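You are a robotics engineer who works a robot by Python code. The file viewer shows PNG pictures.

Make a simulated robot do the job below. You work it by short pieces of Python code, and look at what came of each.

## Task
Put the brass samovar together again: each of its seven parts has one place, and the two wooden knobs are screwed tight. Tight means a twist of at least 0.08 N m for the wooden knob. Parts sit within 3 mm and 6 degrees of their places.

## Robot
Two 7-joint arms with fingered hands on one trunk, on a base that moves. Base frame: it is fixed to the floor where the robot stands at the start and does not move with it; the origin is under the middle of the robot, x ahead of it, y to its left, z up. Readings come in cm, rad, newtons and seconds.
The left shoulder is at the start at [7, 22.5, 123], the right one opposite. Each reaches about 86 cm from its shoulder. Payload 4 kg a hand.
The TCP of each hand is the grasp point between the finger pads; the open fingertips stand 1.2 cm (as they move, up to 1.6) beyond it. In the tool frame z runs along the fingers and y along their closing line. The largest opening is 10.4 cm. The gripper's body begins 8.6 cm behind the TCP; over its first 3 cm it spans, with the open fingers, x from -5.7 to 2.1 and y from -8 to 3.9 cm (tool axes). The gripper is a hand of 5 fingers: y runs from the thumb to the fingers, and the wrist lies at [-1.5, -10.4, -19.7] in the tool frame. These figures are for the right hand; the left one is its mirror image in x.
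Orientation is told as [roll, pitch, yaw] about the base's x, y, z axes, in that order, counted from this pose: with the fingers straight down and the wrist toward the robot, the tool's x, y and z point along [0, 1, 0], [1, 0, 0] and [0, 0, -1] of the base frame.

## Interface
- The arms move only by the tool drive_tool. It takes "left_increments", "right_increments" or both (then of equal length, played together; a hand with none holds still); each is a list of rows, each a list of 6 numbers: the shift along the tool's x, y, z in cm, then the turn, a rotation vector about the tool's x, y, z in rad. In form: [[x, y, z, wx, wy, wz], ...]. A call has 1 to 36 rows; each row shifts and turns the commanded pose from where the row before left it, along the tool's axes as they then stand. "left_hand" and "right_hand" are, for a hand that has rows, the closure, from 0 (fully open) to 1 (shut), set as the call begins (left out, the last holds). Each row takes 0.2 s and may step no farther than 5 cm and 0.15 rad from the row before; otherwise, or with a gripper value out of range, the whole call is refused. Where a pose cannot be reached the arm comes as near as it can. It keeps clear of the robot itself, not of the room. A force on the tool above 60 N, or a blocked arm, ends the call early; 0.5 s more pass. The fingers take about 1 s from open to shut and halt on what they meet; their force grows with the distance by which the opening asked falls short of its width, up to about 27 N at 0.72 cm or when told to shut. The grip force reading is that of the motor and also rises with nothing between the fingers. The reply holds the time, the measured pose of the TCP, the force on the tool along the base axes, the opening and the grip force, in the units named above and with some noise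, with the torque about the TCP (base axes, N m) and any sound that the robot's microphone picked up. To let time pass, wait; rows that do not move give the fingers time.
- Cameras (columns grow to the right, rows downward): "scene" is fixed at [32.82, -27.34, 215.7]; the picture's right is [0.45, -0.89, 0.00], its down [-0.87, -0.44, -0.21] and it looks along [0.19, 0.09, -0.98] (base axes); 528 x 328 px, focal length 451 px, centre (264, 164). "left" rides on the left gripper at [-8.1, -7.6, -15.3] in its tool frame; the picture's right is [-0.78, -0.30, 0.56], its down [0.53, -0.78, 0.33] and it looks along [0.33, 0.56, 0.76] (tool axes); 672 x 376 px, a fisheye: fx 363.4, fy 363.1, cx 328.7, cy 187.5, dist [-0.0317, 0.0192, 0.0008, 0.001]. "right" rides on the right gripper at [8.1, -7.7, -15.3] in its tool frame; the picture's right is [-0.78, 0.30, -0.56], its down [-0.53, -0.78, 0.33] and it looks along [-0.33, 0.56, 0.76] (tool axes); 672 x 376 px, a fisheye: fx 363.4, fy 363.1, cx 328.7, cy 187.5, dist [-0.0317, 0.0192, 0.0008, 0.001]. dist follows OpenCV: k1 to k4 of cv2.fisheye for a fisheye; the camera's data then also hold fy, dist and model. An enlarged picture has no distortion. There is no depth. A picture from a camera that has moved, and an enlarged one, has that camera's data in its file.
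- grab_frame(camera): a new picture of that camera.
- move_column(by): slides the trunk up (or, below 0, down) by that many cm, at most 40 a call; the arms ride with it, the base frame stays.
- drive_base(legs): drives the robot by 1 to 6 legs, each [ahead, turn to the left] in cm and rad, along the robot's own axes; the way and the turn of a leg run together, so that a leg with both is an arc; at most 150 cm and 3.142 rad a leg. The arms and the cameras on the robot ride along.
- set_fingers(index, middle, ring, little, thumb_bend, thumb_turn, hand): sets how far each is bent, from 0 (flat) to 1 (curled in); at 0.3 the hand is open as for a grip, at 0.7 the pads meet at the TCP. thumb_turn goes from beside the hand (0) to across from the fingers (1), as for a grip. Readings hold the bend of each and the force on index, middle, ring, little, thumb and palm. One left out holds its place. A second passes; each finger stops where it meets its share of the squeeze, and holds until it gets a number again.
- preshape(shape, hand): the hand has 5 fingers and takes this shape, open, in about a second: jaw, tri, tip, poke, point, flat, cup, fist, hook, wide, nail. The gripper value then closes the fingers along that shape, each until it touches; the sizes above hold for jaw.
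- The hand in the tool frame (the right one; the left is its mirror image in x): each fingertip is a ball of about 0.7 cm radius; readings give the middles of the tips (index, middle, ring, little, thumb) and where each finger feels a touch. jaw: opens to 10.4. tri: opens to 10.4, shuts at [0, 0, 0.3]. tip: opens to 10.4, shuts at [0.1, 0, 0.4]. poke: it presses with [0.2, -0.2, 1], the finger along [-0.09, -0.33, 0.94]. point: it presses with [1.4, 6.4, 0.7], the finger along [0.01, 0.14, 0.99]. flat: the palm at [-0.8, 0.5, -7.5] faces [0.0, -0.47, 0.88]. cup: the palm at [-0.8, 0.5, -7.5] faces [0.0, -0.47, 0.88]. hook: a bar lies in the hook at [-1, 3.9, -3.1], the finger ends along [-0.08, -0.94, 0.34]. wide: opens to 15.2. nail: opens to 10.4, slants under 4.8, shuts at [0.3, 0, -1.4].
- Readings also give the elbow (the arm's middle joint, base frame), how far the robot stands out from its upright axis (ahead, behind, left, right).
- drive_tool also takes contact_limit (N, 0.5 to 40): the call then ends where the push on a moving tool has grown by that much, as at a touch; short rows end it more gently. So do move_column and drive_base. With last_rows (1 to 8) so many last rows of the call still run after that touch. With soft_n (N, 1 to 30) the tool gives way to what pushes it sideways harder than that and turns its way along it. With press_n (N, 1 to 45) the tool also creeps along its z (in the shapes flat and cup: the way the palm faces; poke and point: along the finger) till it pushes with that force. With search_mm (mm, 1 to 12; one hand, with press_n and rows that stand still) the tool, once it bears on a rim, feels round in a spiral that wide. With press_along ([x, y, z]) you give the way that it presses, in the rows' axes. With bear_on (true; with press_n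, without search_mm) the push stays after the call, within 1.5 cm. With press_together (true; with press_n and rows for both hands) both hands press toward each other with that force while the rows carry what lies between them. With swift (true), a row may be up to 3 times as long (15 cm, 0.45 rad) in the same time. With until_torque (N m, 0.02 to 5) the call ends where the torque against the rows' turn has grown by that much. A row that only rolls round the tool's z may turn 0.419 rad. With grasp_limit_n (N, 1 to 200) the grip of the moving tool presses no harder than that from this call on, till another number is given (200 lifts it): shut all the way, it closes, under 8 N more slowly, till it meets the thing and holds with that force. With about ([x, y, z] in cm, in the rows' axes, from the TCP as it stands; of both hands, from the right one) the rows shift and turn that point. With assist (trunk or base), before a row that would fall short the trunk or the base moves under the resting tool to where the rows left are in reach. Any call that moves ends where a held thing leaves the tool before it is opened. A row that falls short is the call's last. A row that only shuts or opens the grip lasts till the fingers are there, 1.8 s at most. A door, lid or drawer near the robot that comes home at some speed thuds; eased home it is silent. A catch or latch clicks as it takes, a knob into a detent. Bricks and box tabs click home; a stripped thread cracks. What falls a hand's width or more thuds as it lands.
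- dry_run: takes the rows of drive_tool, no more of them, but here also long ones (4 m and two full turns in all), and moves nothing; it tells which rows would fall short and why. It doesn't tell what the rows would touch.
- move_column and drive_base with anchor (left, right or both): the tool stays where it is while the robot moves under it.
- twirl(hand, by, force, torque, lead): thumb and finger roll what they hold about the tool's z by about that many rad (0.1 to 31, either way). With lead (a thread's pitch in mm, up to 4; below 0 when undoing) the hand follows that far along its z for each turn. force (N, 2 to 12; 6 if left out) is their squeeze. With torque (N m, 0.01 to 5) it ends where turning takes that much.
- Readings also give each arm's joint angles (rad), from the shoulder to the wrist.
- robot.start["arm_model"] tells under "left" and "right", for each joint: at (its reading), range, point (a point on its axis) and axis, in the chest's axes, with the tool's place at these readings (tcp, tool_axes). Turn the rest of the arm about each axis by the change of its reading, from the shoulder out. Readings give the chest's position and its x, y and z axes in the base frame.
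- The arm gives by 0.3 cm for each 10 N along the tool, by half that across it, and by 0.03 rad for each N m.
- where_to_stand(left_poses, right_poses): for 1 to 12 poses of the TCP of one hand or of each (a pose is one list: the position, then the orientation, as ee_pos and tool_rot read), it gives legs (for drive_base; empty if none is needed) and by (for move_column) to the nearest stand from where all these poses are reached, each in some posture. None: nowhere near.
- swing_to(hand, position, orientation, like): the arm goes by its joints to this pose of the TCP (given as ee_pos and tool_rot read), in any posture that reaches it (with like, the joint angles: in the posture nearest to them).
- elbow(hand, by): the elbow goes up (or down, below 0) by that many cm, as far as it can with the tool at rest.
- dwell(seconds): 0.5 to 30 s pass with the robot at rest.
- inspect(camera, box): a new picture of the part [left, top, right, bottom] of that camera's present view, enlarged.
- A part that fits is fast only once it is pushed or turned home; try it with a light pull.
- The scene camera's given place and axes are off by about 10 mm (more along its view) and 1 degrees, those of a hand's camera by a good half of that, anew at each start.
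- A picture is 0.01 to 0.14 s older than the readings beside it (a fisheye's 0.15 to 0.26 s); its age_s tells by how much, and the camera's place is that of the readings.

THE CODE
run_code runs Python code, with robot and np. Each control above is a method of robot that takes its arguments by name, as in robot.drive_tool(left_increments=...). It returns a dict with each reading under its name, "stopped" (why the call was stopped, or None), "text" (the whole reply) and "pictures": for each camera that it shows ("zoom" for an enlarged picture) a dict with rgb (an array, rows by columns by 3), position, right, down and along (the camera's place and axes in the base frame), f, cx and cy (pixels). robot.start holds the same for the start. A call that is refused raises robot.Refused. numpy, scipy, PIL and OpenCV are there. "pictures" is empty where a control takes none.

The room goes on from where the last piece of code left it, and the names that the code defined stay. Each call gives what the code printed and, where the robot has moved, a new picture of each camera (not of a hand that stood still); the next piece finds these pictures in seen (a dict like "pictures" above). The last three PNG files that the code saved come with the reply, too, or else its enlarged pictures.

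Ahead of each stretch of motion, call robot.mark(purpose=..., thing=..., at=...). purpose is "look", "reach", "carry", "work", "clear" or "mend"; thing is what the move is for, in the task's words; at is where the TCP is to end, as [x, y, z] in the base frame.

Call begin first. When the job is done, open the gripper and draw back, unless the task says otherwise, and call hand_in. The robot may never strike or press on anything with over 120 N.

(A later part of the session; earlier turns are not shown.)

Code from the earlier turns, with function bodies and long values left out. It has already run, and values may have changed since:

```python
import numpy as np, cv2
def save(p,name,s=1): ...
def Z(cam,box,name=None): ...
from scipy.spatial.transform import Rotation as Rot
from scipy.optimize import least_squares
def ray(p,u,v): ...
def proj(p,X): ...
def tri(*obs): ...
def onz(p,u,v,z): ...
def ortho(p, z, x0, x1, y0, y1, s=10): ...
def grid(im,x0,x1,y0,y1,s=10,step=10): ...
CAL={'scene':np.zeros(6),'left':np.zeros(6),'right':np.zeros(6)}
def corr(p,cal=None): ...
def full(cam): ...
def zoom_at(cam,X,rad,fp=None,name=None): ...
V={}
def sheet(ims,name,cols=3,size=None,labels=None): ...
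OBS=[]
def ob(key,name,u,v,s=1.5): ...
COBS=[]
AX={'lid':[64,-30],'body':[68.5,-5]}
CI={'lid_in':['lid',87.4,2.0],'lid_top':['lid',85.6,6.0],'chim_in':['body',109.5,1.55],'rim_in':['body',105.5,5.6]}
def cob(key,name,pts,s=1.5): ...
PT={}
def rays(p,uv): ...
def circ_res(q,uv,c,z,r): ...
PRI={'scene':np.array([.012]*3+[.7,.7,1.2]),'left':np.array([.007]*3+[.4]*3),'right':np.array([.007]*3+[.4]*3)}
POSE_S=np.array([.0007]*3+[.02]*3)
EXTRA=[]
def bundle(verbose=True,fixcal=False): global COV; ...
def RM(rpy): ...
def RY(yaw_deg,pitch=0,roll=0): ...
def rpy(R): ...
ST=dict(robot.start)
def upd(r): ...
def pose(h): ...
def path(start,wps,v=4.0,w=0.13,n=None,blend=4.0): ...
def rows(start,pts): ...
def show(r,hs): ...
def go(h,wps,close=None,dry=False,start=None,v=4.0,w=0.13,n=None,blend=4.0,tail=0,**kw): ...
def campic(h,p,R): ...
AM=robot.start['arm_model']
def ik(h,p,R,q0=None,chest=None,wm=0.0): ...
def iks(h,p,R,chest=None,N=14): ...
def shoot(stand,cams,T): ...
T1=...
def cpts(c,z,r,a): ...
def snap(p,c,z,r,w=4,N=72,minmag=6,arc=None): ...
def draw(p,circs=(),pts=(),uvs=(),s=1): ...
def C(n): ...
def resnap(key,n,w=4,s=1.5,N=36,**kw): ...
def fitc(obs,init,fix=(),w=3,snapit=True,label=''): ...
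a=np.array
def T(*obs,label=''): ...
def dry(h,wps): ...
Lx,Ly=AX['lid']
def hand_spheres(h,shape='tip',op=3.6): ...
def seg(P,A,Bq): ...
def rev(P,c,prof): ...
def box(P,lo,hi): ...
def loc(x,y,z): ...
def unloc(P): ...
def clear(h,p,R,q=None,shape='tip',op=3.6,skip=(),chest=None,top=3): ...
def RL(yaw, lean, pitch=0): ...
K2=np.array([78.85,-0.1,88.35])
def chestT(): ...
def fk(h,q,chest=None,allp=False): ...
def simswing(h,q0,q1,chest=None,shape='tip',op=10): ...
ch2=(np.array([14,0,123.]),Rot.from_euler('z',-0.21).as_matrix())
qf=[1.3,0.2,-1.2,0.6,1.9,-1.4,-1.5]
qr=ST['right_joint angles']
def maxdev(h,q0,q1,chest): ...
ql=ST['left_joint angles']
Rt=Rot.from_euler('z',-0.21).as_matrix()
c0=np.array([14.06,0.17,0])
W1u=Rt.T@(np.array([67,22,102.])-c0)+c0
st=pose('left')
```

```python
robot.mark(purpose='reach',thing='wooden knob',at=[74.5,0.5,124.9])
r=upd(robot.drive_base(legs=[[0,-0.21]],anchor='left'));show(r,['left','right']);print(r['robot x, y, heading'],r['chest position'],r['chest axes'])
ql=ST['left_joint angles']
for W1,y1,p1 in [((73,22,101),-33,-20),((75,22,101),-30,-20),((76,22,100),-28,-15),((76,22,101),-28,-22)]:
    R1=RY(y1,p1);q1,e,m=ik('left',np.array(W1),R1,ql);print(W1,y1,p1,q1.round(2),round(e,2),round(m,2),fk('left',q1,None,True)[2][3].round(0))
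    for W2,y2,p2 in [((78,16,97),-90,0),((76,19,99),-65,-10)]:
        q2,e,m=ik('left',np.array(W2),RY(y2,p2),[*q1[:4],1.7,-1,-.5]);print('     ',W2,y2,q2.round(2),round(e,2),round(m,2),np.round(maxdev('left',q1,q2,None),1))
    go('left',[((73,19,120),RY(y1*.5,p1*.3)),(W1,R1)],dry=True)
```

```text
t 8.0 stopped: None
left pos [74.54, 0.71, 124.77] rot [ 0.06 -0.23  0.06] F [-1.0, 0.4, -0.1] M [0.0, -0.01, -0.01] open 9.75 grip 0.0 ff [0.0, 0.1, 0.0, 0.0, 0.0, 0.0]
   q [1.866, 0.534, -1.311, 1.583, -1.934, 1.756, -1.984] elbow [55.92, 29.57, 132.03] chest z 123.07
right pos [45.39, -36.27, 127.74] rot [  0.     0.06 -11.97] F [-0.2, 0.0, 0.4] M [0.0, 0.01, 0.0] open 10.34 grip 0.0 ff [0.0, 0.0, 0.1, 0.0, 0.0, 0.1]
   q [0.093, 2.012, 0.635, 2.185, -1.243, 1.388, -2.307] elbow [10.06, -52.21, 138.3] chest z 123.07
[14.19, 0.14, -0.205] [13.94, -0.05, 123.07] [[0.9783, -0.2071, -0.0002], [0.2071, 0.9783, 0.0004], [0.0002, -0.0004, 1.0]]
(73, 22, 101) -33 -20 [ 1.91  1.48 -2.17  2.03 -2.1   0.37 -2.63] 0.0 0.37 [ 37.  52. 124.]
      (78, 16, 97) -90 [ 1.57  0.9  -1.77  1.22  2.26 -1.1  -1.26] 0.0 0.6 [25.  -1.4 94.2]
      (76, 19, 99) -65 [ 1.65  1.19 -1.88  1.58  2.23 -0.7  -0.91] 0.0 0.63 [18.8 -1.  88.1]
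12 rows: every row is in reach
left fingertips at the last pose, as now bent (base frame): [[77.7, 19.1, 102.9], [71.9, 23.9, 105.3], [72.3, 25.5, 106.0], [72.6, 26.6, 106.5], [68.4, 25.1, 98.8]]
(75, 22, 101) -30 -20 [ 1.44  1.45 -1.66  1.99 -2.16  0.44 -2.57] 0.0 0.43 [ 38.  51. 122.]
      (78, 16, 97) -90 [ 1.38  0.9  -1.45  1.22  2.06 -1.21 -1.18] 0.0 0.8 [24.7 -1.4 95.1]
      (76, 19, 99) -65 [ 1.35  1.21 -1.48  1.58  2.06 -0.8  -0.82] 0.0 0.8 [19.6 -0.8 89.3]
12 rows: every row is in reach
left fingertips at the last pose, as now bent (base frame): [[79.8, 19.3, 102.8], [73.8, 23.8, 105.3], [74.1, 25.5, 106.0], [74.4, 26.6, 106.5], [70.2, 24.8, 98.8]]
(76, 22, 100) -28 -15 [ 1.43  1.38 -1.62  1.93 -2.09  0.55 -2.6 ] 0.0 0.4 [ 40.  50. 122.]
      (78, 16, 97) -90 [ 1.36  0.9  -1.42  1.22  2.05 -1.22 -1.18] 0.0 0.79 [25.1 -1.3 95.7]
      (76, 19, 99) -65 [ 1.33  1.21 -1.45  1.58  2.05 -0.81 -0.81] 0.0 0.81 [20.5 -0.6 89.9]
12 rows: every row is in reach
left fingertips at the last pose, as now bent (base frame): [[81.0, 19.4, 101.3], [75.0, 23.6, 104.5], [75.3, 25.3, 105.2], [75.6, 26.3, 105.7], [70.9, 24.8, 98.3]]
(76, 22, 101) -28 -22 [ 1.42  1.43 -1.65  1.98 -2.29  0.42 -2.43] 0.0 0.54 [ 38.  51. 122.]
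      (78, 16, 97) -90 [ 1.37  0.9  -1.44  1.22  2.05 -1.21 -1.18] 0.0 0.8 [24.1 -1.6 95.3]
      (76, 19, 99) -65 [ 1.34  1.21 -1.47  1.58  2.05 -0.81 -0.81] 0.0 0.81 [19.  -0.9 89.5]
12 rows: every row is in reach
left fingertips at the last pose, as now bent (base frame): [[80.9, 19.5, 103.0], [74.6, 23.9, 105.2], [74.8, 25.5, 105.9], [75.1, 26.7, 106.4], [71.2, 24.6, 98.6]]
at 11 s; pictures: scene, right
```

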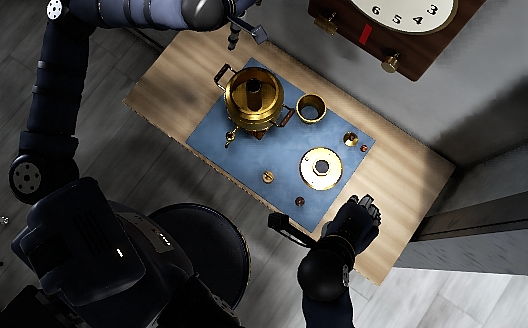

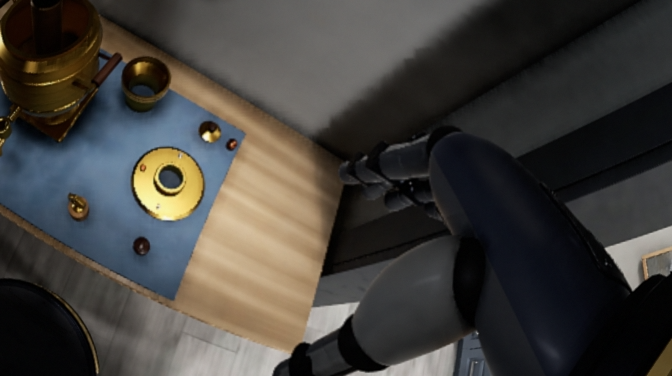

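```python
shoot(2,['right'],T1)
W1=(72,22,102)
robot.mark(purpose='reach',thing='wooden knob',at=list(W1))
r=go('left',[((73,19,120),RY(-17,-7)),(W1,RY(-34,-22))],close=0.58)
print(r['left_fingertips'])
ql=ST['left_joint angles']
for W2,y2,p2 in [((73,20,100),-55,-15),((72,20,101),-50,-18),((74,19,99),-62,-12)]:
    q2,e,m=ik('left',np.array(W2),RY(y2,p2),[*ql[:4],1.7,-1,-.5]);print('     ',W2,y2,q2.round(2),round(e,2),round(m,2),np.round(maxdev('left',ql,q2,None),1))
```

```text
[(2, 'right', 'lid'), (2, 'right', 'cap'), (2, 'right', 'knob'), (2, 'right', 'key'), (2, 'right', 'crown'), (2, 'right', 'top'), (2, 'right', 'tap'), (2, 'right', 'knob2'), (2, 'right', 'c_nr')]
t 16.4 stopped: None
left pos [71.96, 21.97, 101.98] rot [  0.11 -21.89 -34.03] F [0.2, 0.5, -0.7] M [0.0, -0.03, -0.03] open 4.41 grip 0.0 ff [0.1, 0.0, 0.0, 0.0, 0.1, 0.1]
   q [1.187, 1.538, -1.401, 2.073, -2.058, 0.391, -2.714] elbow [35.34, 52.26, 122.25] chest z 123.07
  > left joints allow a turn about the tool's z of: [0.0, 0.0]
[[-0.02, 2.86, 0.48], [0.87, -0.43, -4.66], [2.46, -0.7, -5.54], [3.71, -0.81, -6.21], [-0.08, -3.04, 0.31]]
      (73, 20, 100) -55 [ 1.16  1.37 -1.31  1.81  1.9  -0.62 -0.56] 0.0 0.7 [17.4  0.  84.1]
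      (72, 20, 101) -50 [ 1.18  1.44 -1.35  1.92  1.79 -0.5  -0.39] 0.0 0.59 [16.2  0.  81.8]
      (74, 19, 99) -62 [ 1.16  1.27 -1.27  1.7   1.95 -0.75 -0.7 ] 0.0 0.81 [19.  -0.4 86.4]
at 16 s; pictures: scene, left, 114_zoom.png, 115_zoom.png, 116_zoom.png
```

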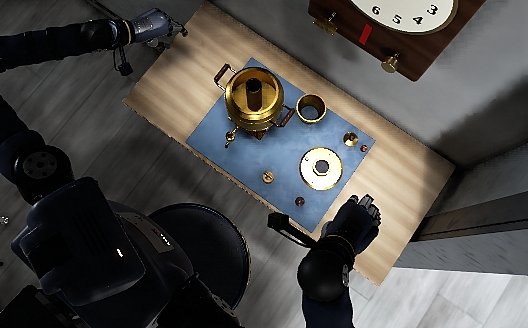

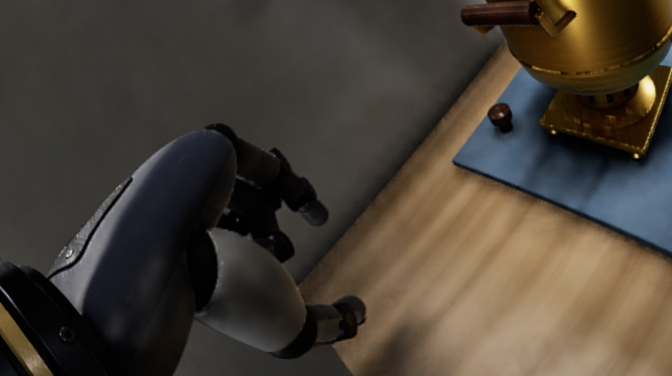

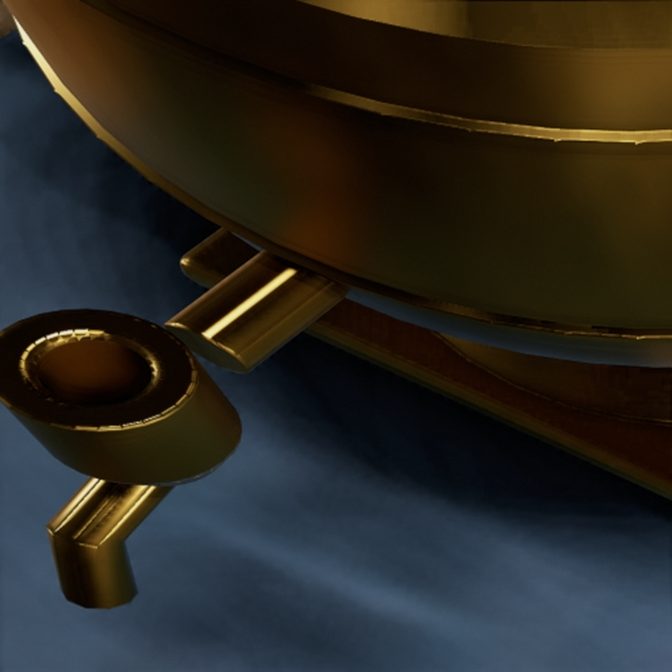

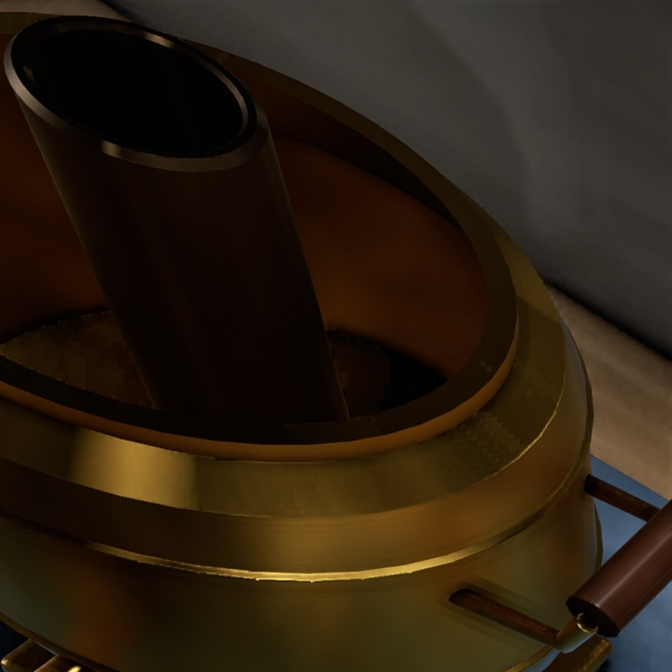

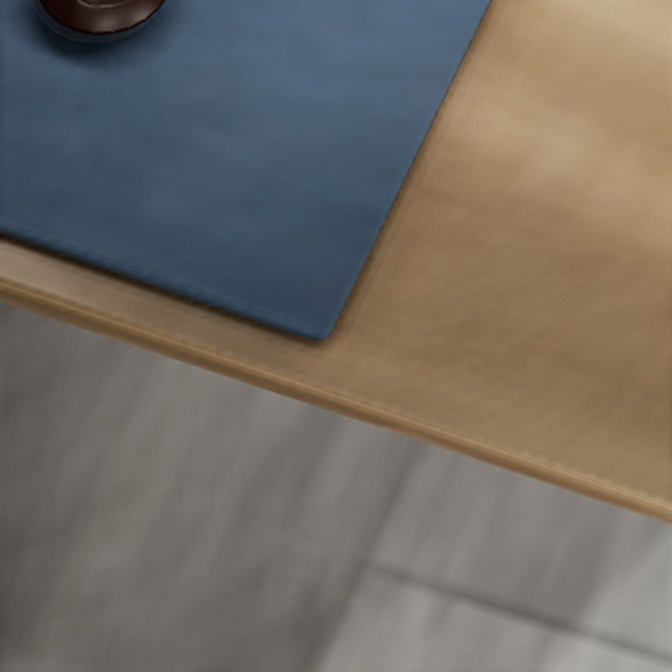

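```python
shoot(3,['left'],{'knob2':((78.85,-.1,87.7),2.5),'c_fl':((83.6,5.5,86.2),2),'base':((68,0,88),7),'handle':((70,6,103),4)})
sheet([V[3,'left',k] for k in ['knob2','c_fl','base','handle']],'a.png',2)
sheet([draw(V[2,'right',k],[C('lid_in')],PT.values()) for k in ['lid','cap']],'b.png',2)
```

```text
[(3, 'left', 'knob2'), (3, 'left', 'c_fl'), (3, 'left', 'base'), (3, 'left', 'handle')]
at 16 s; pictures: a.png, b.png
```

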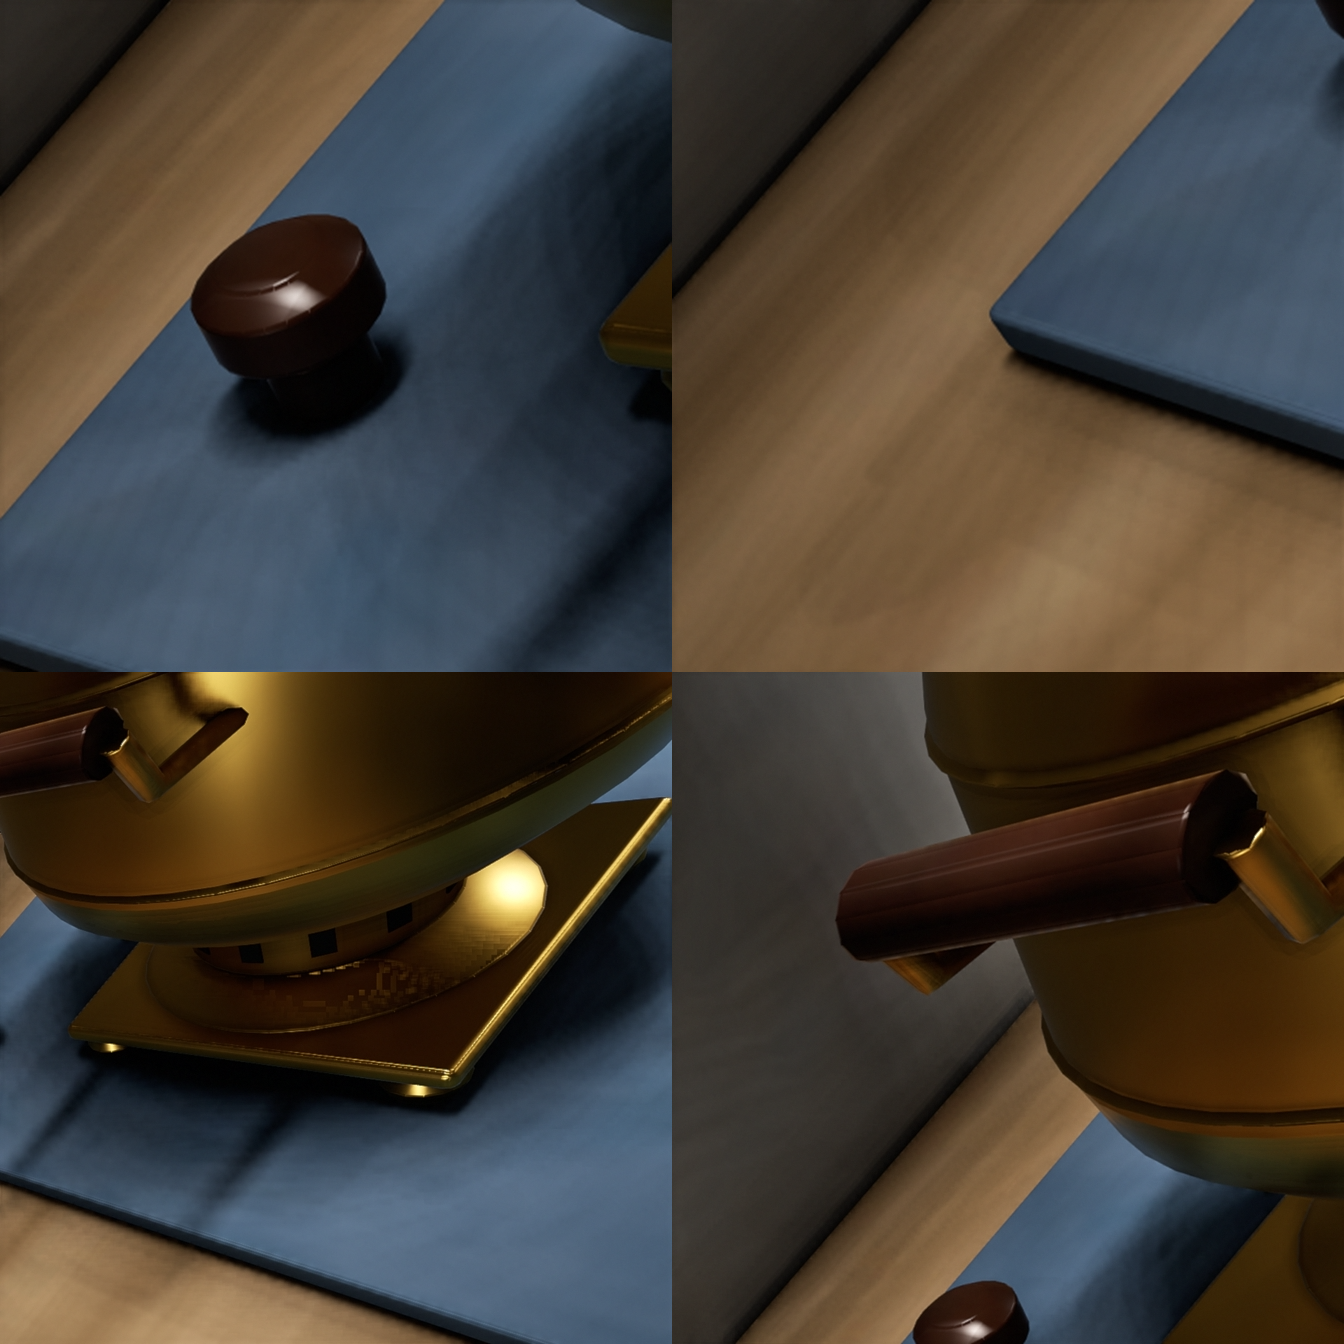

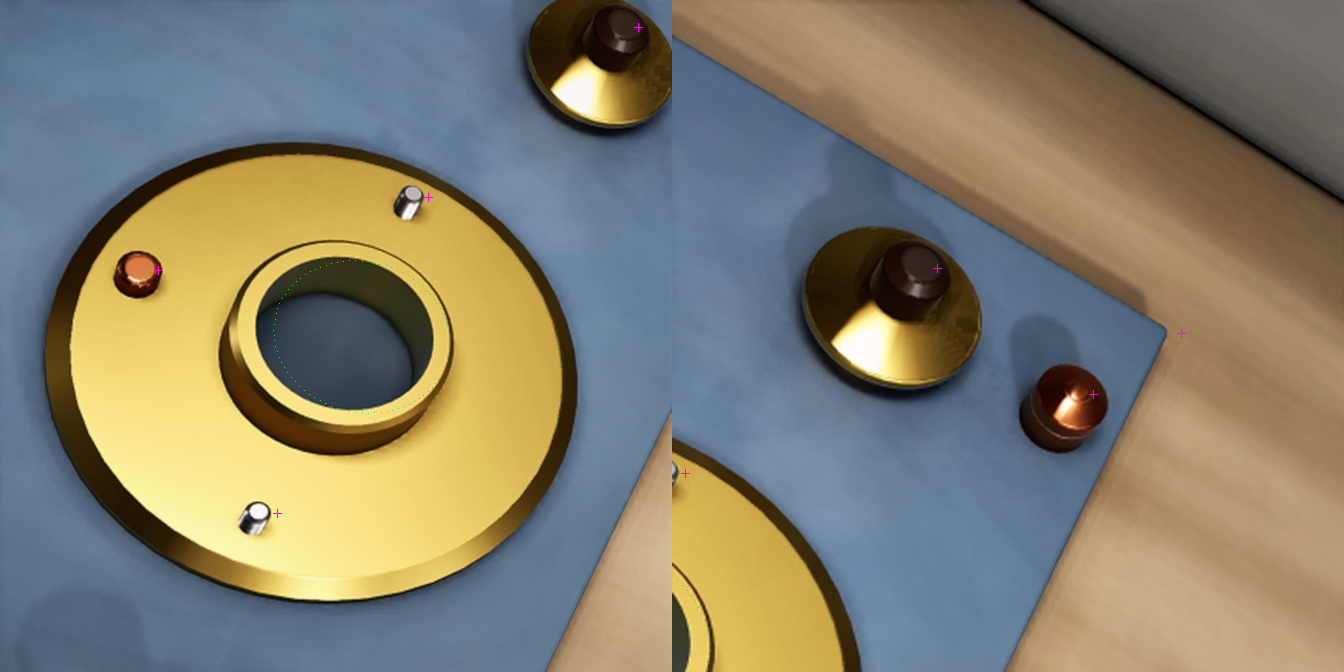

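```python
for st in (0,1,2):
    for k in V:
        if k[0]==st and k[1]=='right' and k[2] in('lid','cap','top','c_nr'): print(k,V[k]['position'],V[k]['along'],V[k]['age_s'])
shoot(4,['right'],{k:T1[k] for k in ['lid','cap','top','knob','key','crown']})
for k in V:
    if k[0]==4: print(k,V[k]['position'],V[k]['along'],V[k]['age_s'])
sheet([draw(V[4,'right',k],[C('lid_in')],PT.values()) for k in ['lid','cap']]+[draw(V[3,'left',k],[(K2[:2],88.8,1.32),(K2[:2],87.9,1.32),(K2[:2],86.2,.85)],PT.values()) for k in ['knob2','c_fl']],'b.png',2)
```

```text
(0, 'right', 'lid') [ 30.59 -20.98 142.98] [ 0.555 -0.334 -0.762] 0.183
(0, 'right', 'cap') [ 30.59 -20.98 142.98] [ 0.555 -0.334 -0.762] 0.183
(0, 'right', 'top') [ 30.59 -20.98 142.98] [ 0.555 -0.334 -0.762] 0.183
(0, 'right', 'c_nr') [ 30.59 -20.98 142.98] [ 0.555 -0.334 -0.762] 0.183
(1, 'right', 'lid') [ 44.78 -20.95 143.06] [ 0.554 -0.335 -0.762] 0.153
(1, 'right', 'cap') [ 44.78 -20.95 143.06] [ 0.554 -0.335 -0.762] 0.153
(1, 'right', 'top') [ 44.78 -20.95 143.06] [ 0.554 -0.335 -0.762] 0.153
(1, 'right', 'c_nr') [ 44.78 -20.95 143.06] [ 0.554 -0.335 -0.762] 0.153
(2, 'right', 'lid') [ 39.65 -26.66 143.09] [ 0.473 -0.441 -0.762] 0.155
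(2, 'right', 'cap') [ 39.65 -26.66 143.09] [ 0.473 -0.441 -0.762] 0.179
(2, 'right', 'top') [ 39.65 -26.66 143.09] [ 0.473 -0.441 -0.762] 0.182
(2, 'right', 'c_nr') [ 39.65 -26.66 143.09] [ 0.473 -0.441 -0.762] 0.152
[(4, 'right', 'lid'), (4, 'right', 'cap'), (4, 'right', 'top'), (4, 'right', 'knob'), (4, 'right', 'key'), (4, 'right', 'crown')]
(4, 'right', 'lid') [ 39.65 -26.64 143.09] [ 0.473 -0.441 -0.762] 0.179
(4, 'right', 'cap') [ 39.65 -26.64 143.09] [ 0.473 -0.441 -0.762] 0.179
(4, 'right', 'top') [ 39.65 -26.64 143.09] [ 0.473 -0.441 -0.762] 0.179
(4, 'right', 'knob') [ 39.65 -26.64 143.09] [ 0.473 -0.441 -0.762] 0.179
(4, 'right', 'key') [ 39.65 -26.64 143.09] [ 0.473 -0.441 -0.762] 0.179
(4, 'right', 'crown') [ 39.65 -26.64 143.09] [ 0.473 -0.441 -0.762] 0.179
at 16 s; pictures: b.png
```

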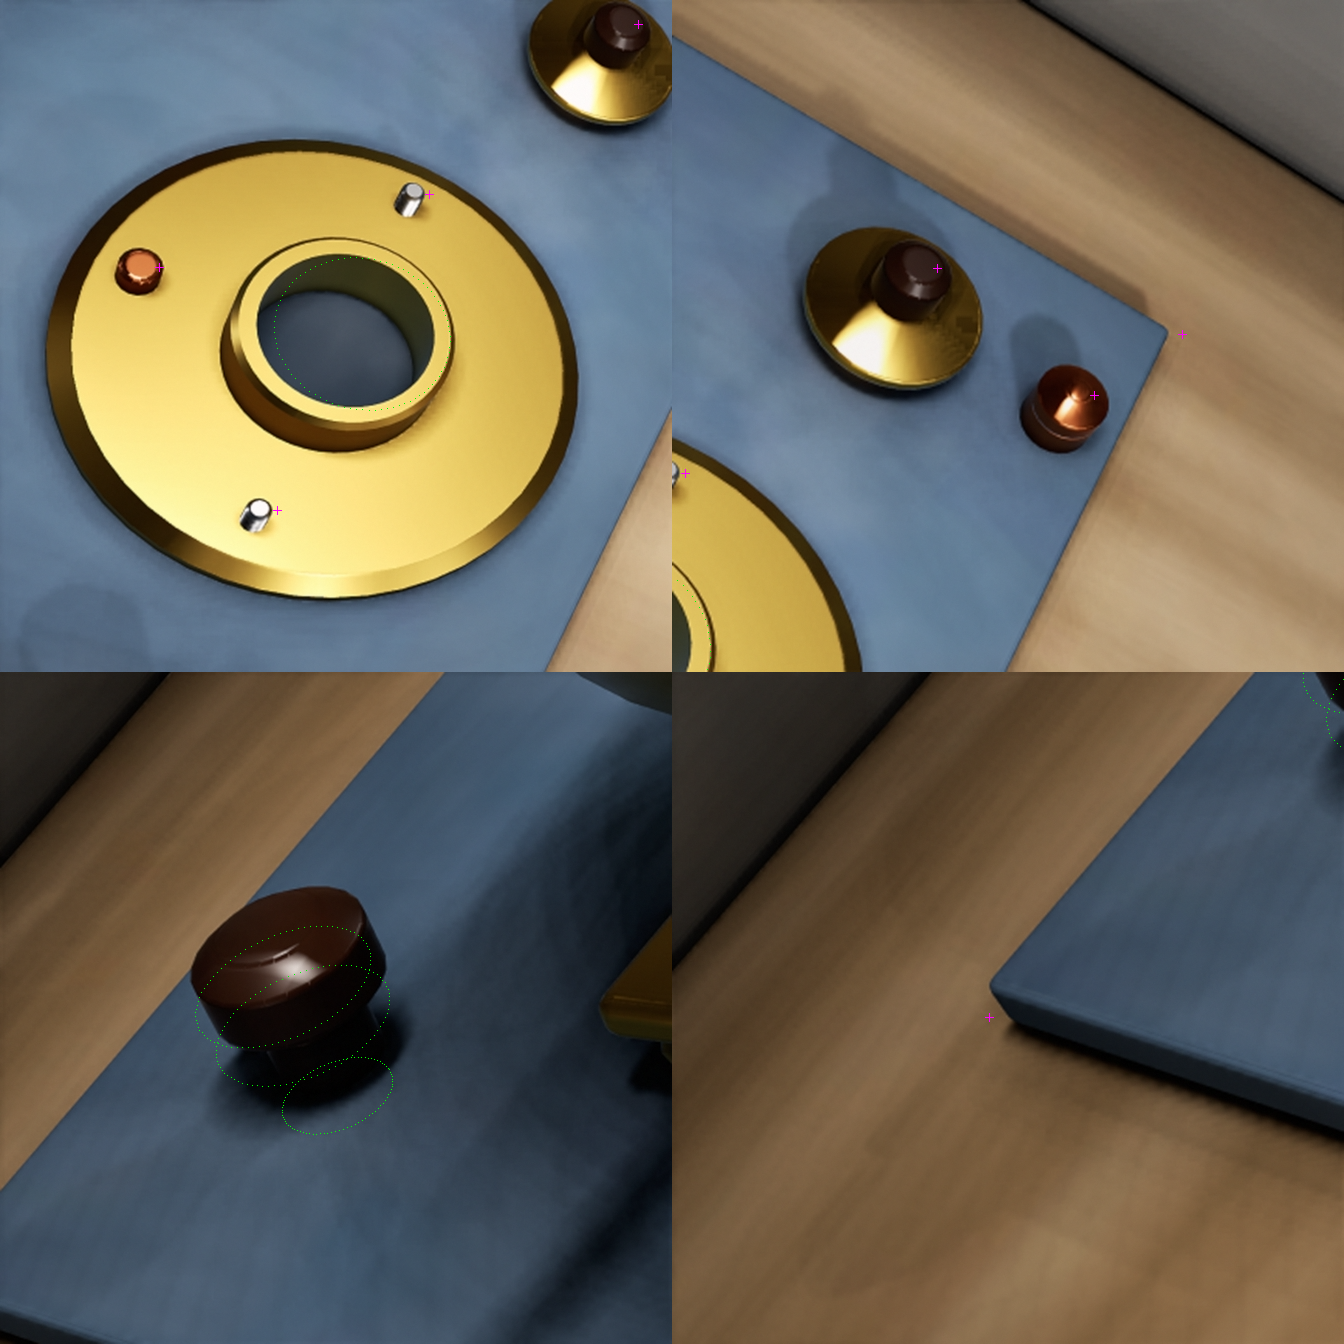

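```python
import inspect as _i
LOOSE={1:np.array([.003]*3+[.3]*3)}
def bundle(verbose=True):
    global COV,PS
    names=sorted({o[1] for o in OBS})
    for n in names:
        if n not in PT: PT[n]=tri(*[(corr(p),u,v) for p,m,u,v,s in OBS if m==n])[0]
    cn=sorted({o[1] for o in COBS});an=sorted({CI[c][0] for c in cn})
    cams=['scene','left','right']
    st=sorted({(o[0]['cam'],o[0].get('stand',0)) for o in OBS+COBS if o[0]['cam']!='scene'})
    x0=np.concatenate([CAL[c] for c in cams]+[PT[n] for n in names]+[AX[a] for a in an]+[CI[c][1:] for c in cn]+[PS.get(s,np.zeros(6)) for s in st]).astype(float)
    def unpack(x):
        i=0;cal={};pt={};ax={};ci={};ps={}
        for c in cams: cal[c]=x[i:i+6];i+=6
        for n in names: pt[n]=x[i:i+3];i+=3
        for a in an: ax[a]=x[i:i+2];i+=2
        for c in cn: ci[c]=x[i:i+2];i+=2
        for s in st: ps[s]=x[i:i+6];i+=6
        return cal,pt,ax,ci,ps
    memo={}
    def f(x,det=False):
        cal,pt,ax,ci,ps=unpack(x);R=[];D=[]
        def dl(p): return cal[p['cam']]+ps.get((p['cam'],p.get('stand',0)),0)
        def q(p):
            d=dl(p);k=('q',id(p),d.tobytes())
            if k not in memo: memo[k]=corr(p,{p['cam']:d},False)
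            return memo[k]
        for j,(p,n,u,v,s) in enumerate(OBS):
            k=('o',j,dl(p).tobytes(),pt[n].tobytes())
            if k not in memo: memo[k]=proj(q(p),pt[n])-[u,v]
            e=memo[k];R.append(e/s)
            if det: D.append((p['cam'],p.get('stand',0),n,np.round(e,1)))
        for j,(p,n,uv,s) in enumerate(COBS):
            k=('c',j,dl(p).tobytes(),ax[CI[n][0]].tobytes(),ci[n].tobytes())
            if k not in memo: memo[k]=circ_res(q(p),uv,ax[CI[n][0]],*ci[n])
            e=memo[k];R.append(e/s)
            if det: D.append((p['cam'],p.get('stand',0),n,len(e),round(float(np.sqrt((e**2).mean())),2)))
        for c in cams: R.append(cal[c]/PRI[c])
        for s in st: R.append(ps[s]/LOOSE.get(s[1],POSE_S))
        for e in EXTRA: R.append(np.atleast_1d(e(cal,pt,ax,ci)))
        return D if det else np.concatenate(R)
    r=least_squares(f,x0,loss='soft_l1',f_scale=2.0,x_scale='jac',max_nfev=30)
    cal,pt,ax,ci,ps=unpack(r.x)
    COV=np.linalg.pinv(r.jac.T@r.jac);sd=unpack(np.sqrt(np.diag(COV)))
    CAL.update(cal);PT.update(pt);AX.update(ax);PS.update(ps)
    for c in cn: CI[c][1:]=list(ci[c])
    if verbose:
        print('cost',round(r.cost,1),'n',len(r.fun))
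        for c in cams: print(c,np.round(cal[c],4),'+-',np.round(sd[0][c],4))
        for n in names: print(n,pt[n],'+-',sd[1][n])
        for a in an: print(a,ax[a],'+-',sd[2][a])
        for c in cn: print(c,ci[c],'+-',sd[3][c])
        for s in st: print(s,(ps[s][:3]*1000).round(1),'mrad',ps[s][3:].round(3))
        for d in f(r.x,True):
            if verbose>1 or np.max(np.abs(d[-1]))>2.5: print(d)
PS={}
def corr(p,cal=None,own=True):
    d=(cal or CAL)[p['cam']]
    if own and cal is None: d=d+PS.get((p['cam'],p.get('stand',0)),0)
    R=np.stack([p['right'],p['down'],p['along']],1)
    U,_,Vt=np.linalg.svd(R);R=U@Vt
    R2=R@Rot.from_rotvec(d[:3]).as_matrix()
    q=dict(p);q['position']=p['position']+R@d[3:];q['right'],q['down'],q['along']=R2.T
    return q
def full(cam):
    p=robot.grab_frame(camera=cam)['pictures'][cam];p['cam']=cam;p['stand']=-1;return p
ob((4,'right','lid'),'studF',414.5,190,1);ob((4,'right','lid'),'studN',260,508,1);ob((4,'right','lid'),'vent',141.5,265,1)
ob((4,'right','cap'),'c_fr',1169-672,332,2);ob((4,'right','cap'),'captop',921-672,263,1.5);ob((4,'right','cap'),'vctop',1080-672,392,1.5)
cob((4,'right','lid'),'lid_in',[(258,325),(340,254),(434,337),(352,408)],2)
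ob((3,'left','c_fl'),'c_fl',987-672,314,4)
AX['knob2']=[78.85,-0.1];AX['knob1']=[50.96,-28.54];CI['k2_top']=['knob2',88.8,1.32];CI['k1_top']=['knob1',88.8,1.32]
cob((3,'left','knob2'),'k2_top',[(191,300),(245,231),(320,214),(364,245),(322,305),(240,335),(200,325)],3)
cob((1,'left','knob2'),'k2_top',[(250,325),(310,265),(270,380),(272,279),(362,284)],2)
cob((0,'right','knob'),'k1_top',a([(321,985),(382,927),(442,985),(382,1043)])-[0,672],2);cob((1,'right','knob'),'k1_top',[(307,318),(378,250),(436,305),(365,376)],2);cob((0,'left','knob'),'k1_top',a([(1177,995),(1285,937),(1300,1097)])-672,3)
EXTRA.append(lambda cal,pt,ax,ci:(ci['k2_top']-ci['k1_top'])/[0.05,0.02])
bundle(0);resnap((4,'right','lid'),'lid_in');resnap((4,'right','top'),'rim_in',s=2);resnap((4,'right','top'),'chim_in',w=3,s=3)
bundle(1)
```

```text
cost 84.7 n 715
scene [-0.002 -0.006 -0.037 -0.278  0.18   1.158] +- [0.002 0.002 0.003 0.3   0.337 0.417]
left [-0.013  0.007 -0.006 -0.058 -0.402 -0.112] +- [0.002 0.002 0.003 0.262 0.154 0.227]
right [ 0.004 -0.005 -0.007  0.082 -0.422  0.625] +- [0.003 0.002 0.003 0.173 0.204 0.276]
c_fl [83.416  5.291 87.228] +- [0.122 0.215 0.266]
c_fr [ 78.202 -39.267  87.232] +- [0.144 0.204 0.267]
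c_nl [50.774  9.064 87.23 ] +- [0.162 0.205 0.272]
captop [ 74.671 -32.583  90.571] +- [0.134 0.19  0.27 ]
studF [ 67.902 -29.313  89.109] +- [0.133 0.183 0.268]
studN [ 58.314 -28.88   89.124] +- [0.138 0.178 0.267]
vctop [ 74.203 -37.225  89.049] +- [0.15  0.197 0.282]
vent [ 63.327 -24.294  88.82 ] +- [0.132 0.179 0.272]
body [67.699 -4.822] +- [0.137 0.18 ]
knob1 [ 51.361 -28.276] +- [0.144 0.179]
knob2 [78.74  -0.248] +- [0.111 0.204]
lid [ 63.106 -29.1  ] +- [0.134 0.179]
chim_in [111.027   1.673] +- [0.272 0.007]
k1_top [89.931  1.296] +- [0.261 0.013]
k2_top [89.945  1.297] +- [0.259 0.014]
lid_in [90.003  2.05 ] +- [0.264 0.006]
rim_in [107.29    5.583] +- [0.273 0.016]
('left', 0) [-0.2  0.2 -0.1] mrad [ 0.001 -0.002 -0.   ]
('left', 1) [ 1.4 -1.   0.5] mrad [-0.008  0.142 -0.201]
('left', 3) [-0.  -0.1  0. ] mrad [-0.001  0.     0.001]
('right', 0) [ 0.8 -0.4  0.5] mrad [-0.007 -0.012 -0.002]
('right', 1) [-1.2 -1.7 -0.9] mrad [-0.018  0.124 -0.189]
('right', 4) [-0.7  0.5 -0.5] mrad [0.007 0.01  0.004]
('right', 0, 'captop', array([ 2.6, -0.4]))
at 16 s; pictures: none, as the robot has not moved
```

```python
Lx,Ly=AX['lid'];Bx,By=AX['body']
pp=np.array([Lx-0.5,Ly-0.7,102]);Rp=RY(14)
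q,e,m=ik('right',pp,Rp,[1.7,1.0,-2.0,1.9,-1.9,0.7,-2.5]);print(q.round(2),e,m)
simswing('right',ST['right_joint angles'],q,None,'tri')
for y in (22,28):
    q2,e,m=ik('right',np.array([Lx,Ly,89.5]),RY(y),q);print(q2.round(2),e,m)
robot.mark(purpose='reach',thing='lid',at=[float(x) for x in pp])
r=upd(robot.preshape(shape='tri',hand='right'));print(r['right_fingertips'],r['right_opening'])
r=upd(robot.swing_to(hand='right',position=[float(x) for x in pp],orientation=[float(x) for x in rpy(Rp)],like=[float(x) for x in q]));show(r,['right'])
```

```text
[ 1.84  0.99 -1.94  1.99 -1.91  0.84 -2.43] 5.457358035823261e-06 0.520628582778712
   0.00 [ 45. -36. 128.] dev 0 elb [ 10. -52. 138.] [(9.0, 'table', 'finger')]
   0.12 [ 46. -41. 126.] dev 5 elb [  8. -54. 134.] [(9.0, 'table', 'finger')]
   0.25 [ 48. -43. 122.] dev 8 elb [  8. -55. 129.] [(9.0, 'table', 'finger')]
   0.38 [ 51. -43. 118.] dev 9 elb [ 10. -56. 125.] [(9.0, 'table', 'finger')]
   0.50 [ 54. -41. 114.] dev 8 elb [ 13. -56. 122.] [(9.0, 'table', 'finger')]
   0.62 [ 57. -37. 111.] dev 5 elb [ 17. -56. 121.] [(9.0, 'table', 'finger')]
   0.75 [ 60. -33. 107.] dev 2 elb [ 22. -56. 122.] [(9.0, 'table', 'finger')]
   0.88 [ 61. -30. 104.] dev 0 elb [ 26. -55. 124.] [(9.0, 'table', 'finger')]
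   1.00 [ 63. -30. 102.] dev 0 elb [ 29. -53. 128.] [(9.0, 'table', 'finger')]
[ 1.57  0.91 -2.01  1.85 -2.12  0.57 -2.48] 9.895065166014062e-06 0.520503782695287
[ 1.7   0.87 -2.18  1.82 -1.96  0.44 -2.64] 0.00131075687833275 0.3637904514010821
[[0.79, 5.81, 0.27], [-0.86, 5.91, 0.37], [-2.46, -0.71, -5.19], [-3.6, -0.93, -5.45], [0.01, -5.92, 0.18]] 10.19
t 22.0 stopped: None
right pos [62.57, -29.65, 101.99] rot [ 0.11  0.17 13.92] F [1.0, -0.3, -0.4] M [0.01, -0.02, 0.05] open 10.19 grip 0.0 ff [0.0, 0.1, 0.0, 0.1, 0.0, 0.0]
   q [1.868, 0.977, -1.988, 1.99, -1.904, 0.817, -2.417] elbow [29.47, -53.23, 128.19] chest z 123.26
at 22 s; pictures: scene, right
```

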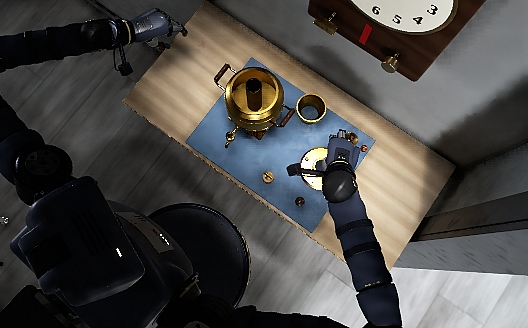

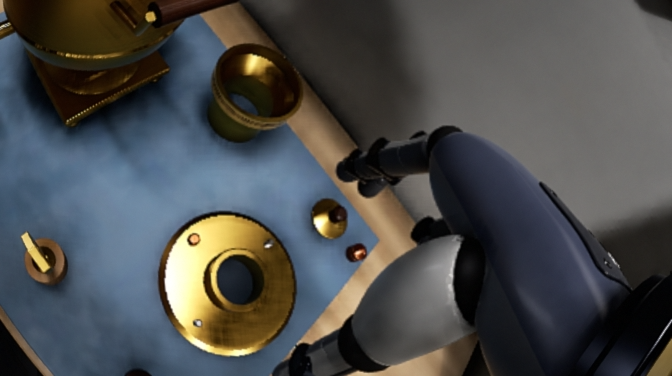

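```python
T2={'lid':((Lx,Ly,89),6.8),'cap':((75.5,-35.5,88.5),4.5),'key':((53.2,-17,92),3.5),'crown':((75.7,-18.5,92),5.5)}
shoot(5,['right'],T2)
sheet([draw(V[5,'right',k],[C('lid_in')],PT.values()) for k in T2],'a.png',2)
print(V[5,'right','lid']['position'],V[5,'right','lid']['f'])
```

```text
[(5, 'right', 'lid'), (5, 'right', 'cap'), (5, 'right', 'key'), (5, 'right', 'crown')]
[ 53.38 -23.73 117.25] 1188.1
at 22 s; pictures: a.png
```

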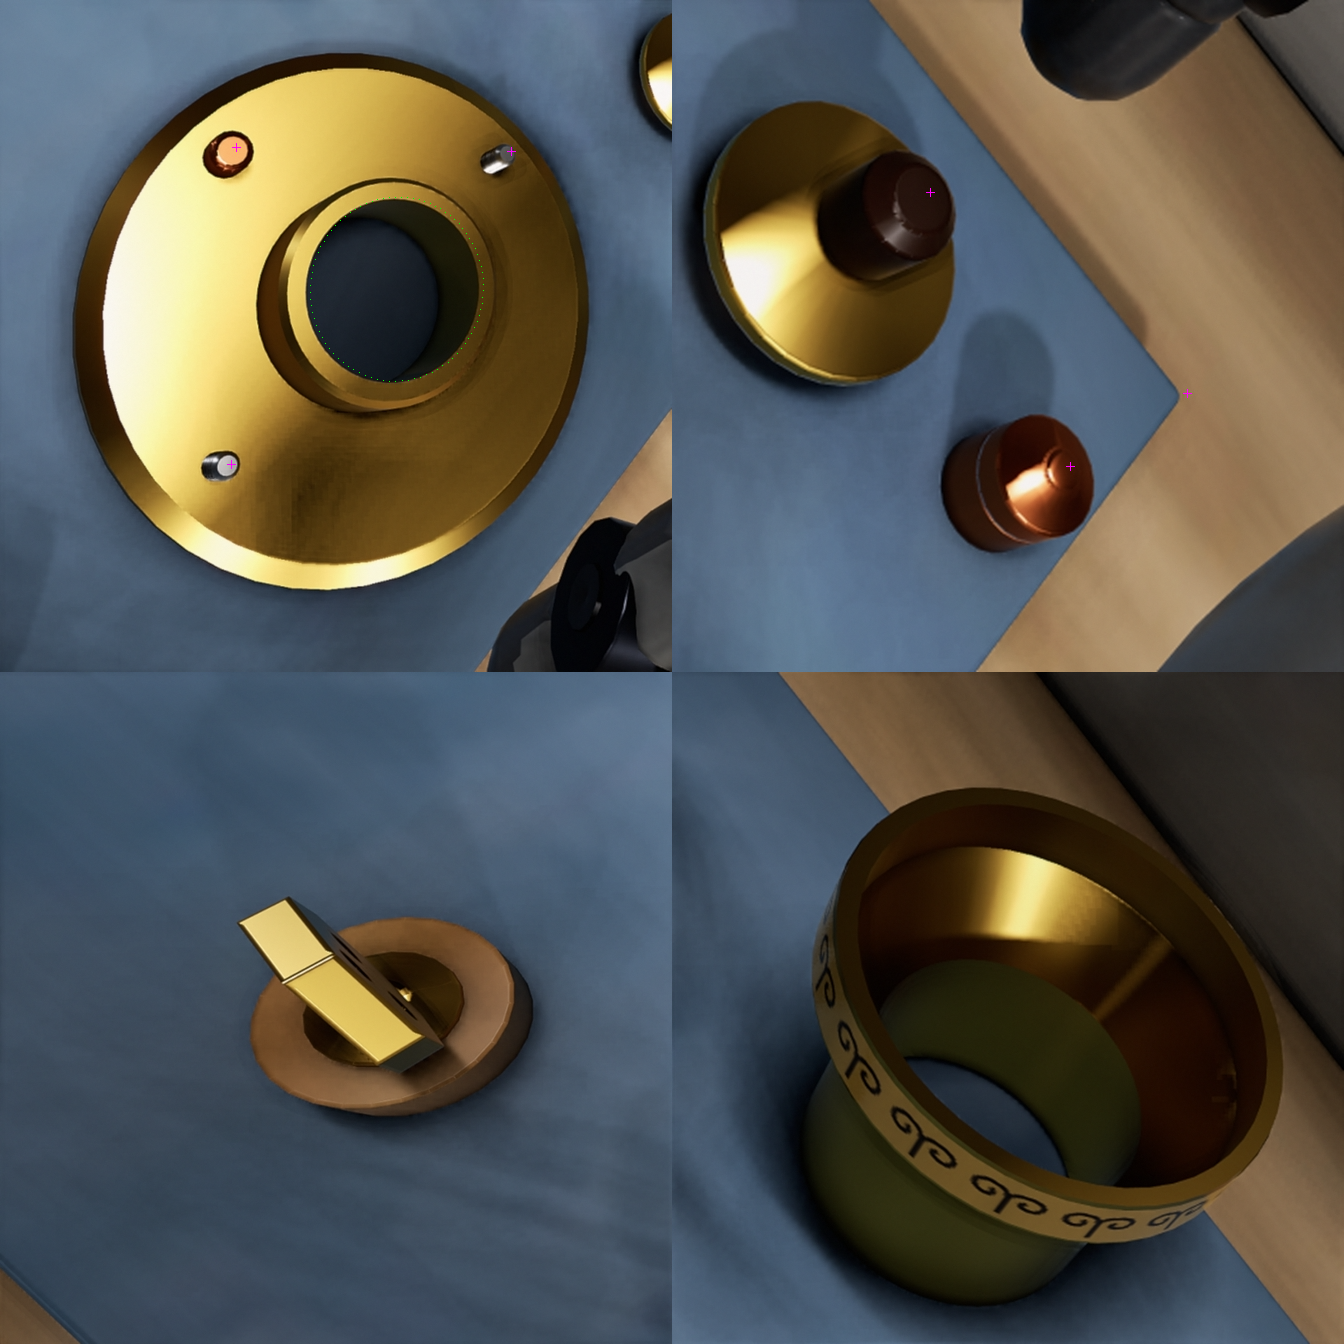

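```python
k=(5,'right','lid');ob(k,'studF',506,155,1.2);ob(k,'studN',227,465,1);ob(k,'vent',232,150,1)
k=(5,'right','cap');ob(k,'c_fr',1182-672,396,3);ob(k,'captop',922-672,196,2);ob(k,'vctop',1064-672,470,2)
k=(5,'right','key');ob(k,'keyAF',333,957-672,2);ob(k,'keyAN',283,983-672,2);ob(k,'keyLF',289,897-672,2);ob(k,'keyRF',425,1037-672,2)
for n,l in {'keyAF':[(406,269),(989-672,294),(1071-672,286),(492,1131-672)],'keyAN':[(389,291),(1007-672,320),(1051-672,308),(514,1165-672)],'keyLF':[(338,249),(917-672,317),(1012-672,260),(376,1123-672)],'keyRF':[(454,335),(1048-672,283),(1127-672,335),(541,1108-672)]}.items():
    for k,(u,v) in zip([(0,'right','key'),(0,'left','key'),(1,'right','key'),(1,'left','key')],l): ob(k,n,u,v,2)
cob((5,'right','lid'),'lid_in',[(306,290),(392,198),(479,290),(388,383)],2)
AX['crown']=[75.7,-18.5];CI['crown_in']=['crown',94.2,3.83]
cob((1,'right','crown'),'crown_in',a([(189,940),(345,814),(560,1015),(400,1141)])-[0,672],2);cob((1,'left','crown'),'crown_in',a([(779,985),(970,841),(1181,1000),(995,1130)])-672,2)
cob((5,'right','crown'),'crown_in',a([(858,910),(995,805),(1267,1070),(1140,1189)])-672,2)
AX['tap']=[56.6,-3.5];CI['tap_top']=['tap',98,1.2]
cob((1,'right','tap'),'tap_top',a([(958,1030),(1020,989),(1098,1040),(1040,1081)])-672,3);cob((0,'left','tap'),'tap_top',[(219,325),(275,267),(371,350),(310,409)],3);cob((0,'right','tap'),'tap_top',a([(977,335),(1030,298),(1093,348),(1045,384)])-[672,0],3);cob((0,'scene','tap'),'tap_top',(a([(1175,712),(1215,674),(1255,712),(1215,752)])-[792,492])/1.5,2)
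bundle(0)
resnap((5,'right','lid'),'lid_in')
for k in [(1,'right','crown'),(1,'left','crown'),(5,'right','crown'),(0,'right','crown'),(0,'left','crown'),(0,'scene','crown'),(4,'right','crown')]: resnap(k,'crown_in',s=2,w=3)
bundle(1)
L=AX['lid']
k=(5,'right','lid')
fitc([(k,[(103,325),(355,68),(577,290),(325,563)])],[*L,88,5.8],fix=(0,1),label='plate top edge')
fitc([(k,[(257,300),(365,412),(285,370),(280,230)])],[*L,88,2.6],fix=(0,1),snapit=False,label='collar foot')
fitc([(k,[(277,290),(390,178),(505,290),(385,409)])],[*L,89.7,2.6],fix=(0,1),snapit=False,label='collar top outer')
fitc([(k,[(365,217),(440,300),(410,362),(420,245)])],[*L,87.2,CI['lid_in'][2]],fix=(0,1,3),snapit=False,label='bore foot')
fitc([(k,[(73,330),(325,589),(130,495),(150,135)])],[*L,87.4,6.25],fix=(0,1),snapit=False,label='lid edge')
```

```text
cost 101.0 n 1062
scene [-0.003 -0.006 -0.036 -0.335  0.19   0.858] +- [0.002 0.002 0.003 0.24  0.294 0.27 ]
left [-0.014  0.008 -0.005 -0.054 -0.362 -0.195] +- [0.002 0.002 0.002 0.205 0.122 0.169]
right [ 0.002 -0.006 -0.009  0.187 -0.373  0.504] +- [0.002 0.001 0.002 0.148 0.183 0.18 ]
c_fl [83.381  5.283 87.091] +- [0.089 0.135 0.246]
c_fr [ 78.13  -39.403  87.094] +- [0.137 0.153 0.247]
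c_nl [50.624  9.097 87.092] +- [0.102 0.128 0.251]
captop [ 74.6   -32.698  90.424] +- [0.124 0.14  0.248]
keyAF [ 53.324 -17.324  94.194] +- [0.104 0.119 0.254]
keyAN [ 52.751 -17.262  94.14 ] +- [0.104 0.119 0.253]
keyLF [ 53.489 -15.94   92.957] +- [0.102 0.119 0.254]
keyRF [ 53.167 -18.722  92.898] +- [0.106 0.12  0.254]
studF [ 67.789 -29.414  88.978] +- [0.121 0.131 0.251]
studN [ 58.183 -28.978  88.998] +- [0.119 0.126 0.25 ]
vctop [ 74.098 -37.345  88.963] +- [0.142 0.146 0.261]
vent [ 63.201 -24.376  88.7  ] +- [0.113 0.125 0.254]
body [67.621 -4.841] +- [0.099 0.115]
crown [ 75.626 -18.63 ] +- [0.101 0.13 ]
knob1 [ 51.207 -28.376] +- [0.118 0.127]
knob2 [78.693 -0.27 ] +- [0.081 0.132]
lid [ 62.988 -29.2  ] +- [0.118 0.127]
tap [56.465 -3.538] +- [0.098 0.116]
chim_in [110.981   1.675] +- [0.245 0.006]
crown_in [93.774  3.849] +- [0.244 0.006]
k1_top [89.827  1.301] +- [0.245 0.012]
k2_top [89.842  1.302] +- [0.241 0.014]
lid_in [89.883  2.056] +- [0.247 0.004]
rim_in [107.226   5.595] +- [0.246 0.011]
tap_top [97.945  1.208] +- [0.271 0.017]
('left', 0) [-0.2  0.2 -0.1] mrad [ 0.001 -0.003 -0.001]
('left', 1) [ 2.9 -1.7  0.3] mrad [ 0.022  0.165 -0.175]
('left', 3) [-0.1 -0.1  0. ] mrad [-0.001  0.002  0.001]
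('right', 0) [ 0.7 -0.8  0.3] mrad [-0.014 -0.006 -0.012]
('right', 1) [-1.9 -1.9 -1.7] mrad [-0.055  0.064 -0.141]
('right', 4) [-0.8  1.  -0.7] mrad [0.006 0.011 0.02 ]
('right', 5) [ 0.2 -0.1  0.3] mrad [ 0.009 -0.006 -0.005]
('right', 0, 'captop', array([ 2.9, -0.4]))
('right', 5, 'c_fr', array([-2.6,  0.8]))
('left', 0, 'keyAF', array([2.8, 1.4]))
('right', 1, 'keyRF', array([-0.7, -2.6]))
plate top edge [ 62.988 -29.2    87.894   5.807] rms 0.36 n 72
collar foot [ 62.988 -29.2    88.041   2.61 ] rms 3.53 n 4
collar top outer [ 62.988 -29.2    89.878   2.639] rms 2.84 n 4
bore foot [ 62.988 -29.2    87.433   2.056] rms 1.77 n 4
lid edge [ 62.988 -29.2    87.521   6.32 ] rms 1.96 n 4
at 22 s; pictures: none, as the robot has not moved
```

```python
Lx,Ly=AX['lid'];Bx,By=AX['body']
g=np.array([Lx,Ly,89.45])
wps=[((Lx,Ly,94),RY(26)),(g,RY(26))]
go('right',wps,dry=True,v=2.5,blend=2)
robot.mark(purpose='reach',thing='lid',at=g.tolist())
r=go('right',wps,close=0.36,v=2.5,blend=2,tail=1);print(r['right_fingertips'])
shoot(6,['right'],{'lid':((Lx,Ly,89),5.5),'key':T2['key']})
sheet([draw(V[6,'right',k],[C('lid_in')],PT.values()) for k in ['lid','key'] if (6,'right',k) in V],'a.png',2)
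```

```text
8 rows: every row is in reach
right fingertips at the last pose, as now bent (base frame): [[67.9, -26.1, 89.2], [68.8, -27.6, 89.1], [63.5, -31.9, 95.0], [63.8, -33.0, 95.6], [57.7, -32.0, 89.2]]
t 24.0 stopped: None
right pos [63.12, -29.26, 89.36] rot [-0.29  0.11 26.24] F [0.6, 0.5, 0.4] M [0.02, 0.02, 0.04] open 6.61 grip 0.1 ff [0.0, 0.1, 0.0, 0.0, 0.0, 0.0]
   q [1.611, 0.901, -2.07, 1.826, -2.019, 0.513, -2.615] elbow [32.14, -52.12, 123.0] chest z 123.07
  > right joints allow a turn about the tool's z of: [6.109, 0.0]
[[0.8, 3.99, 0.36], [-0.89, 4.0, 0.38], [-2.49, -0.79, -5.55], [-3.59, -0.77, -6.23], [-0.05, -4.13, 0.33]]
[(6, 'right', 'lid'), (6, 'right', 'key')]
at 24 s; pictures: scene, right, a.png
```

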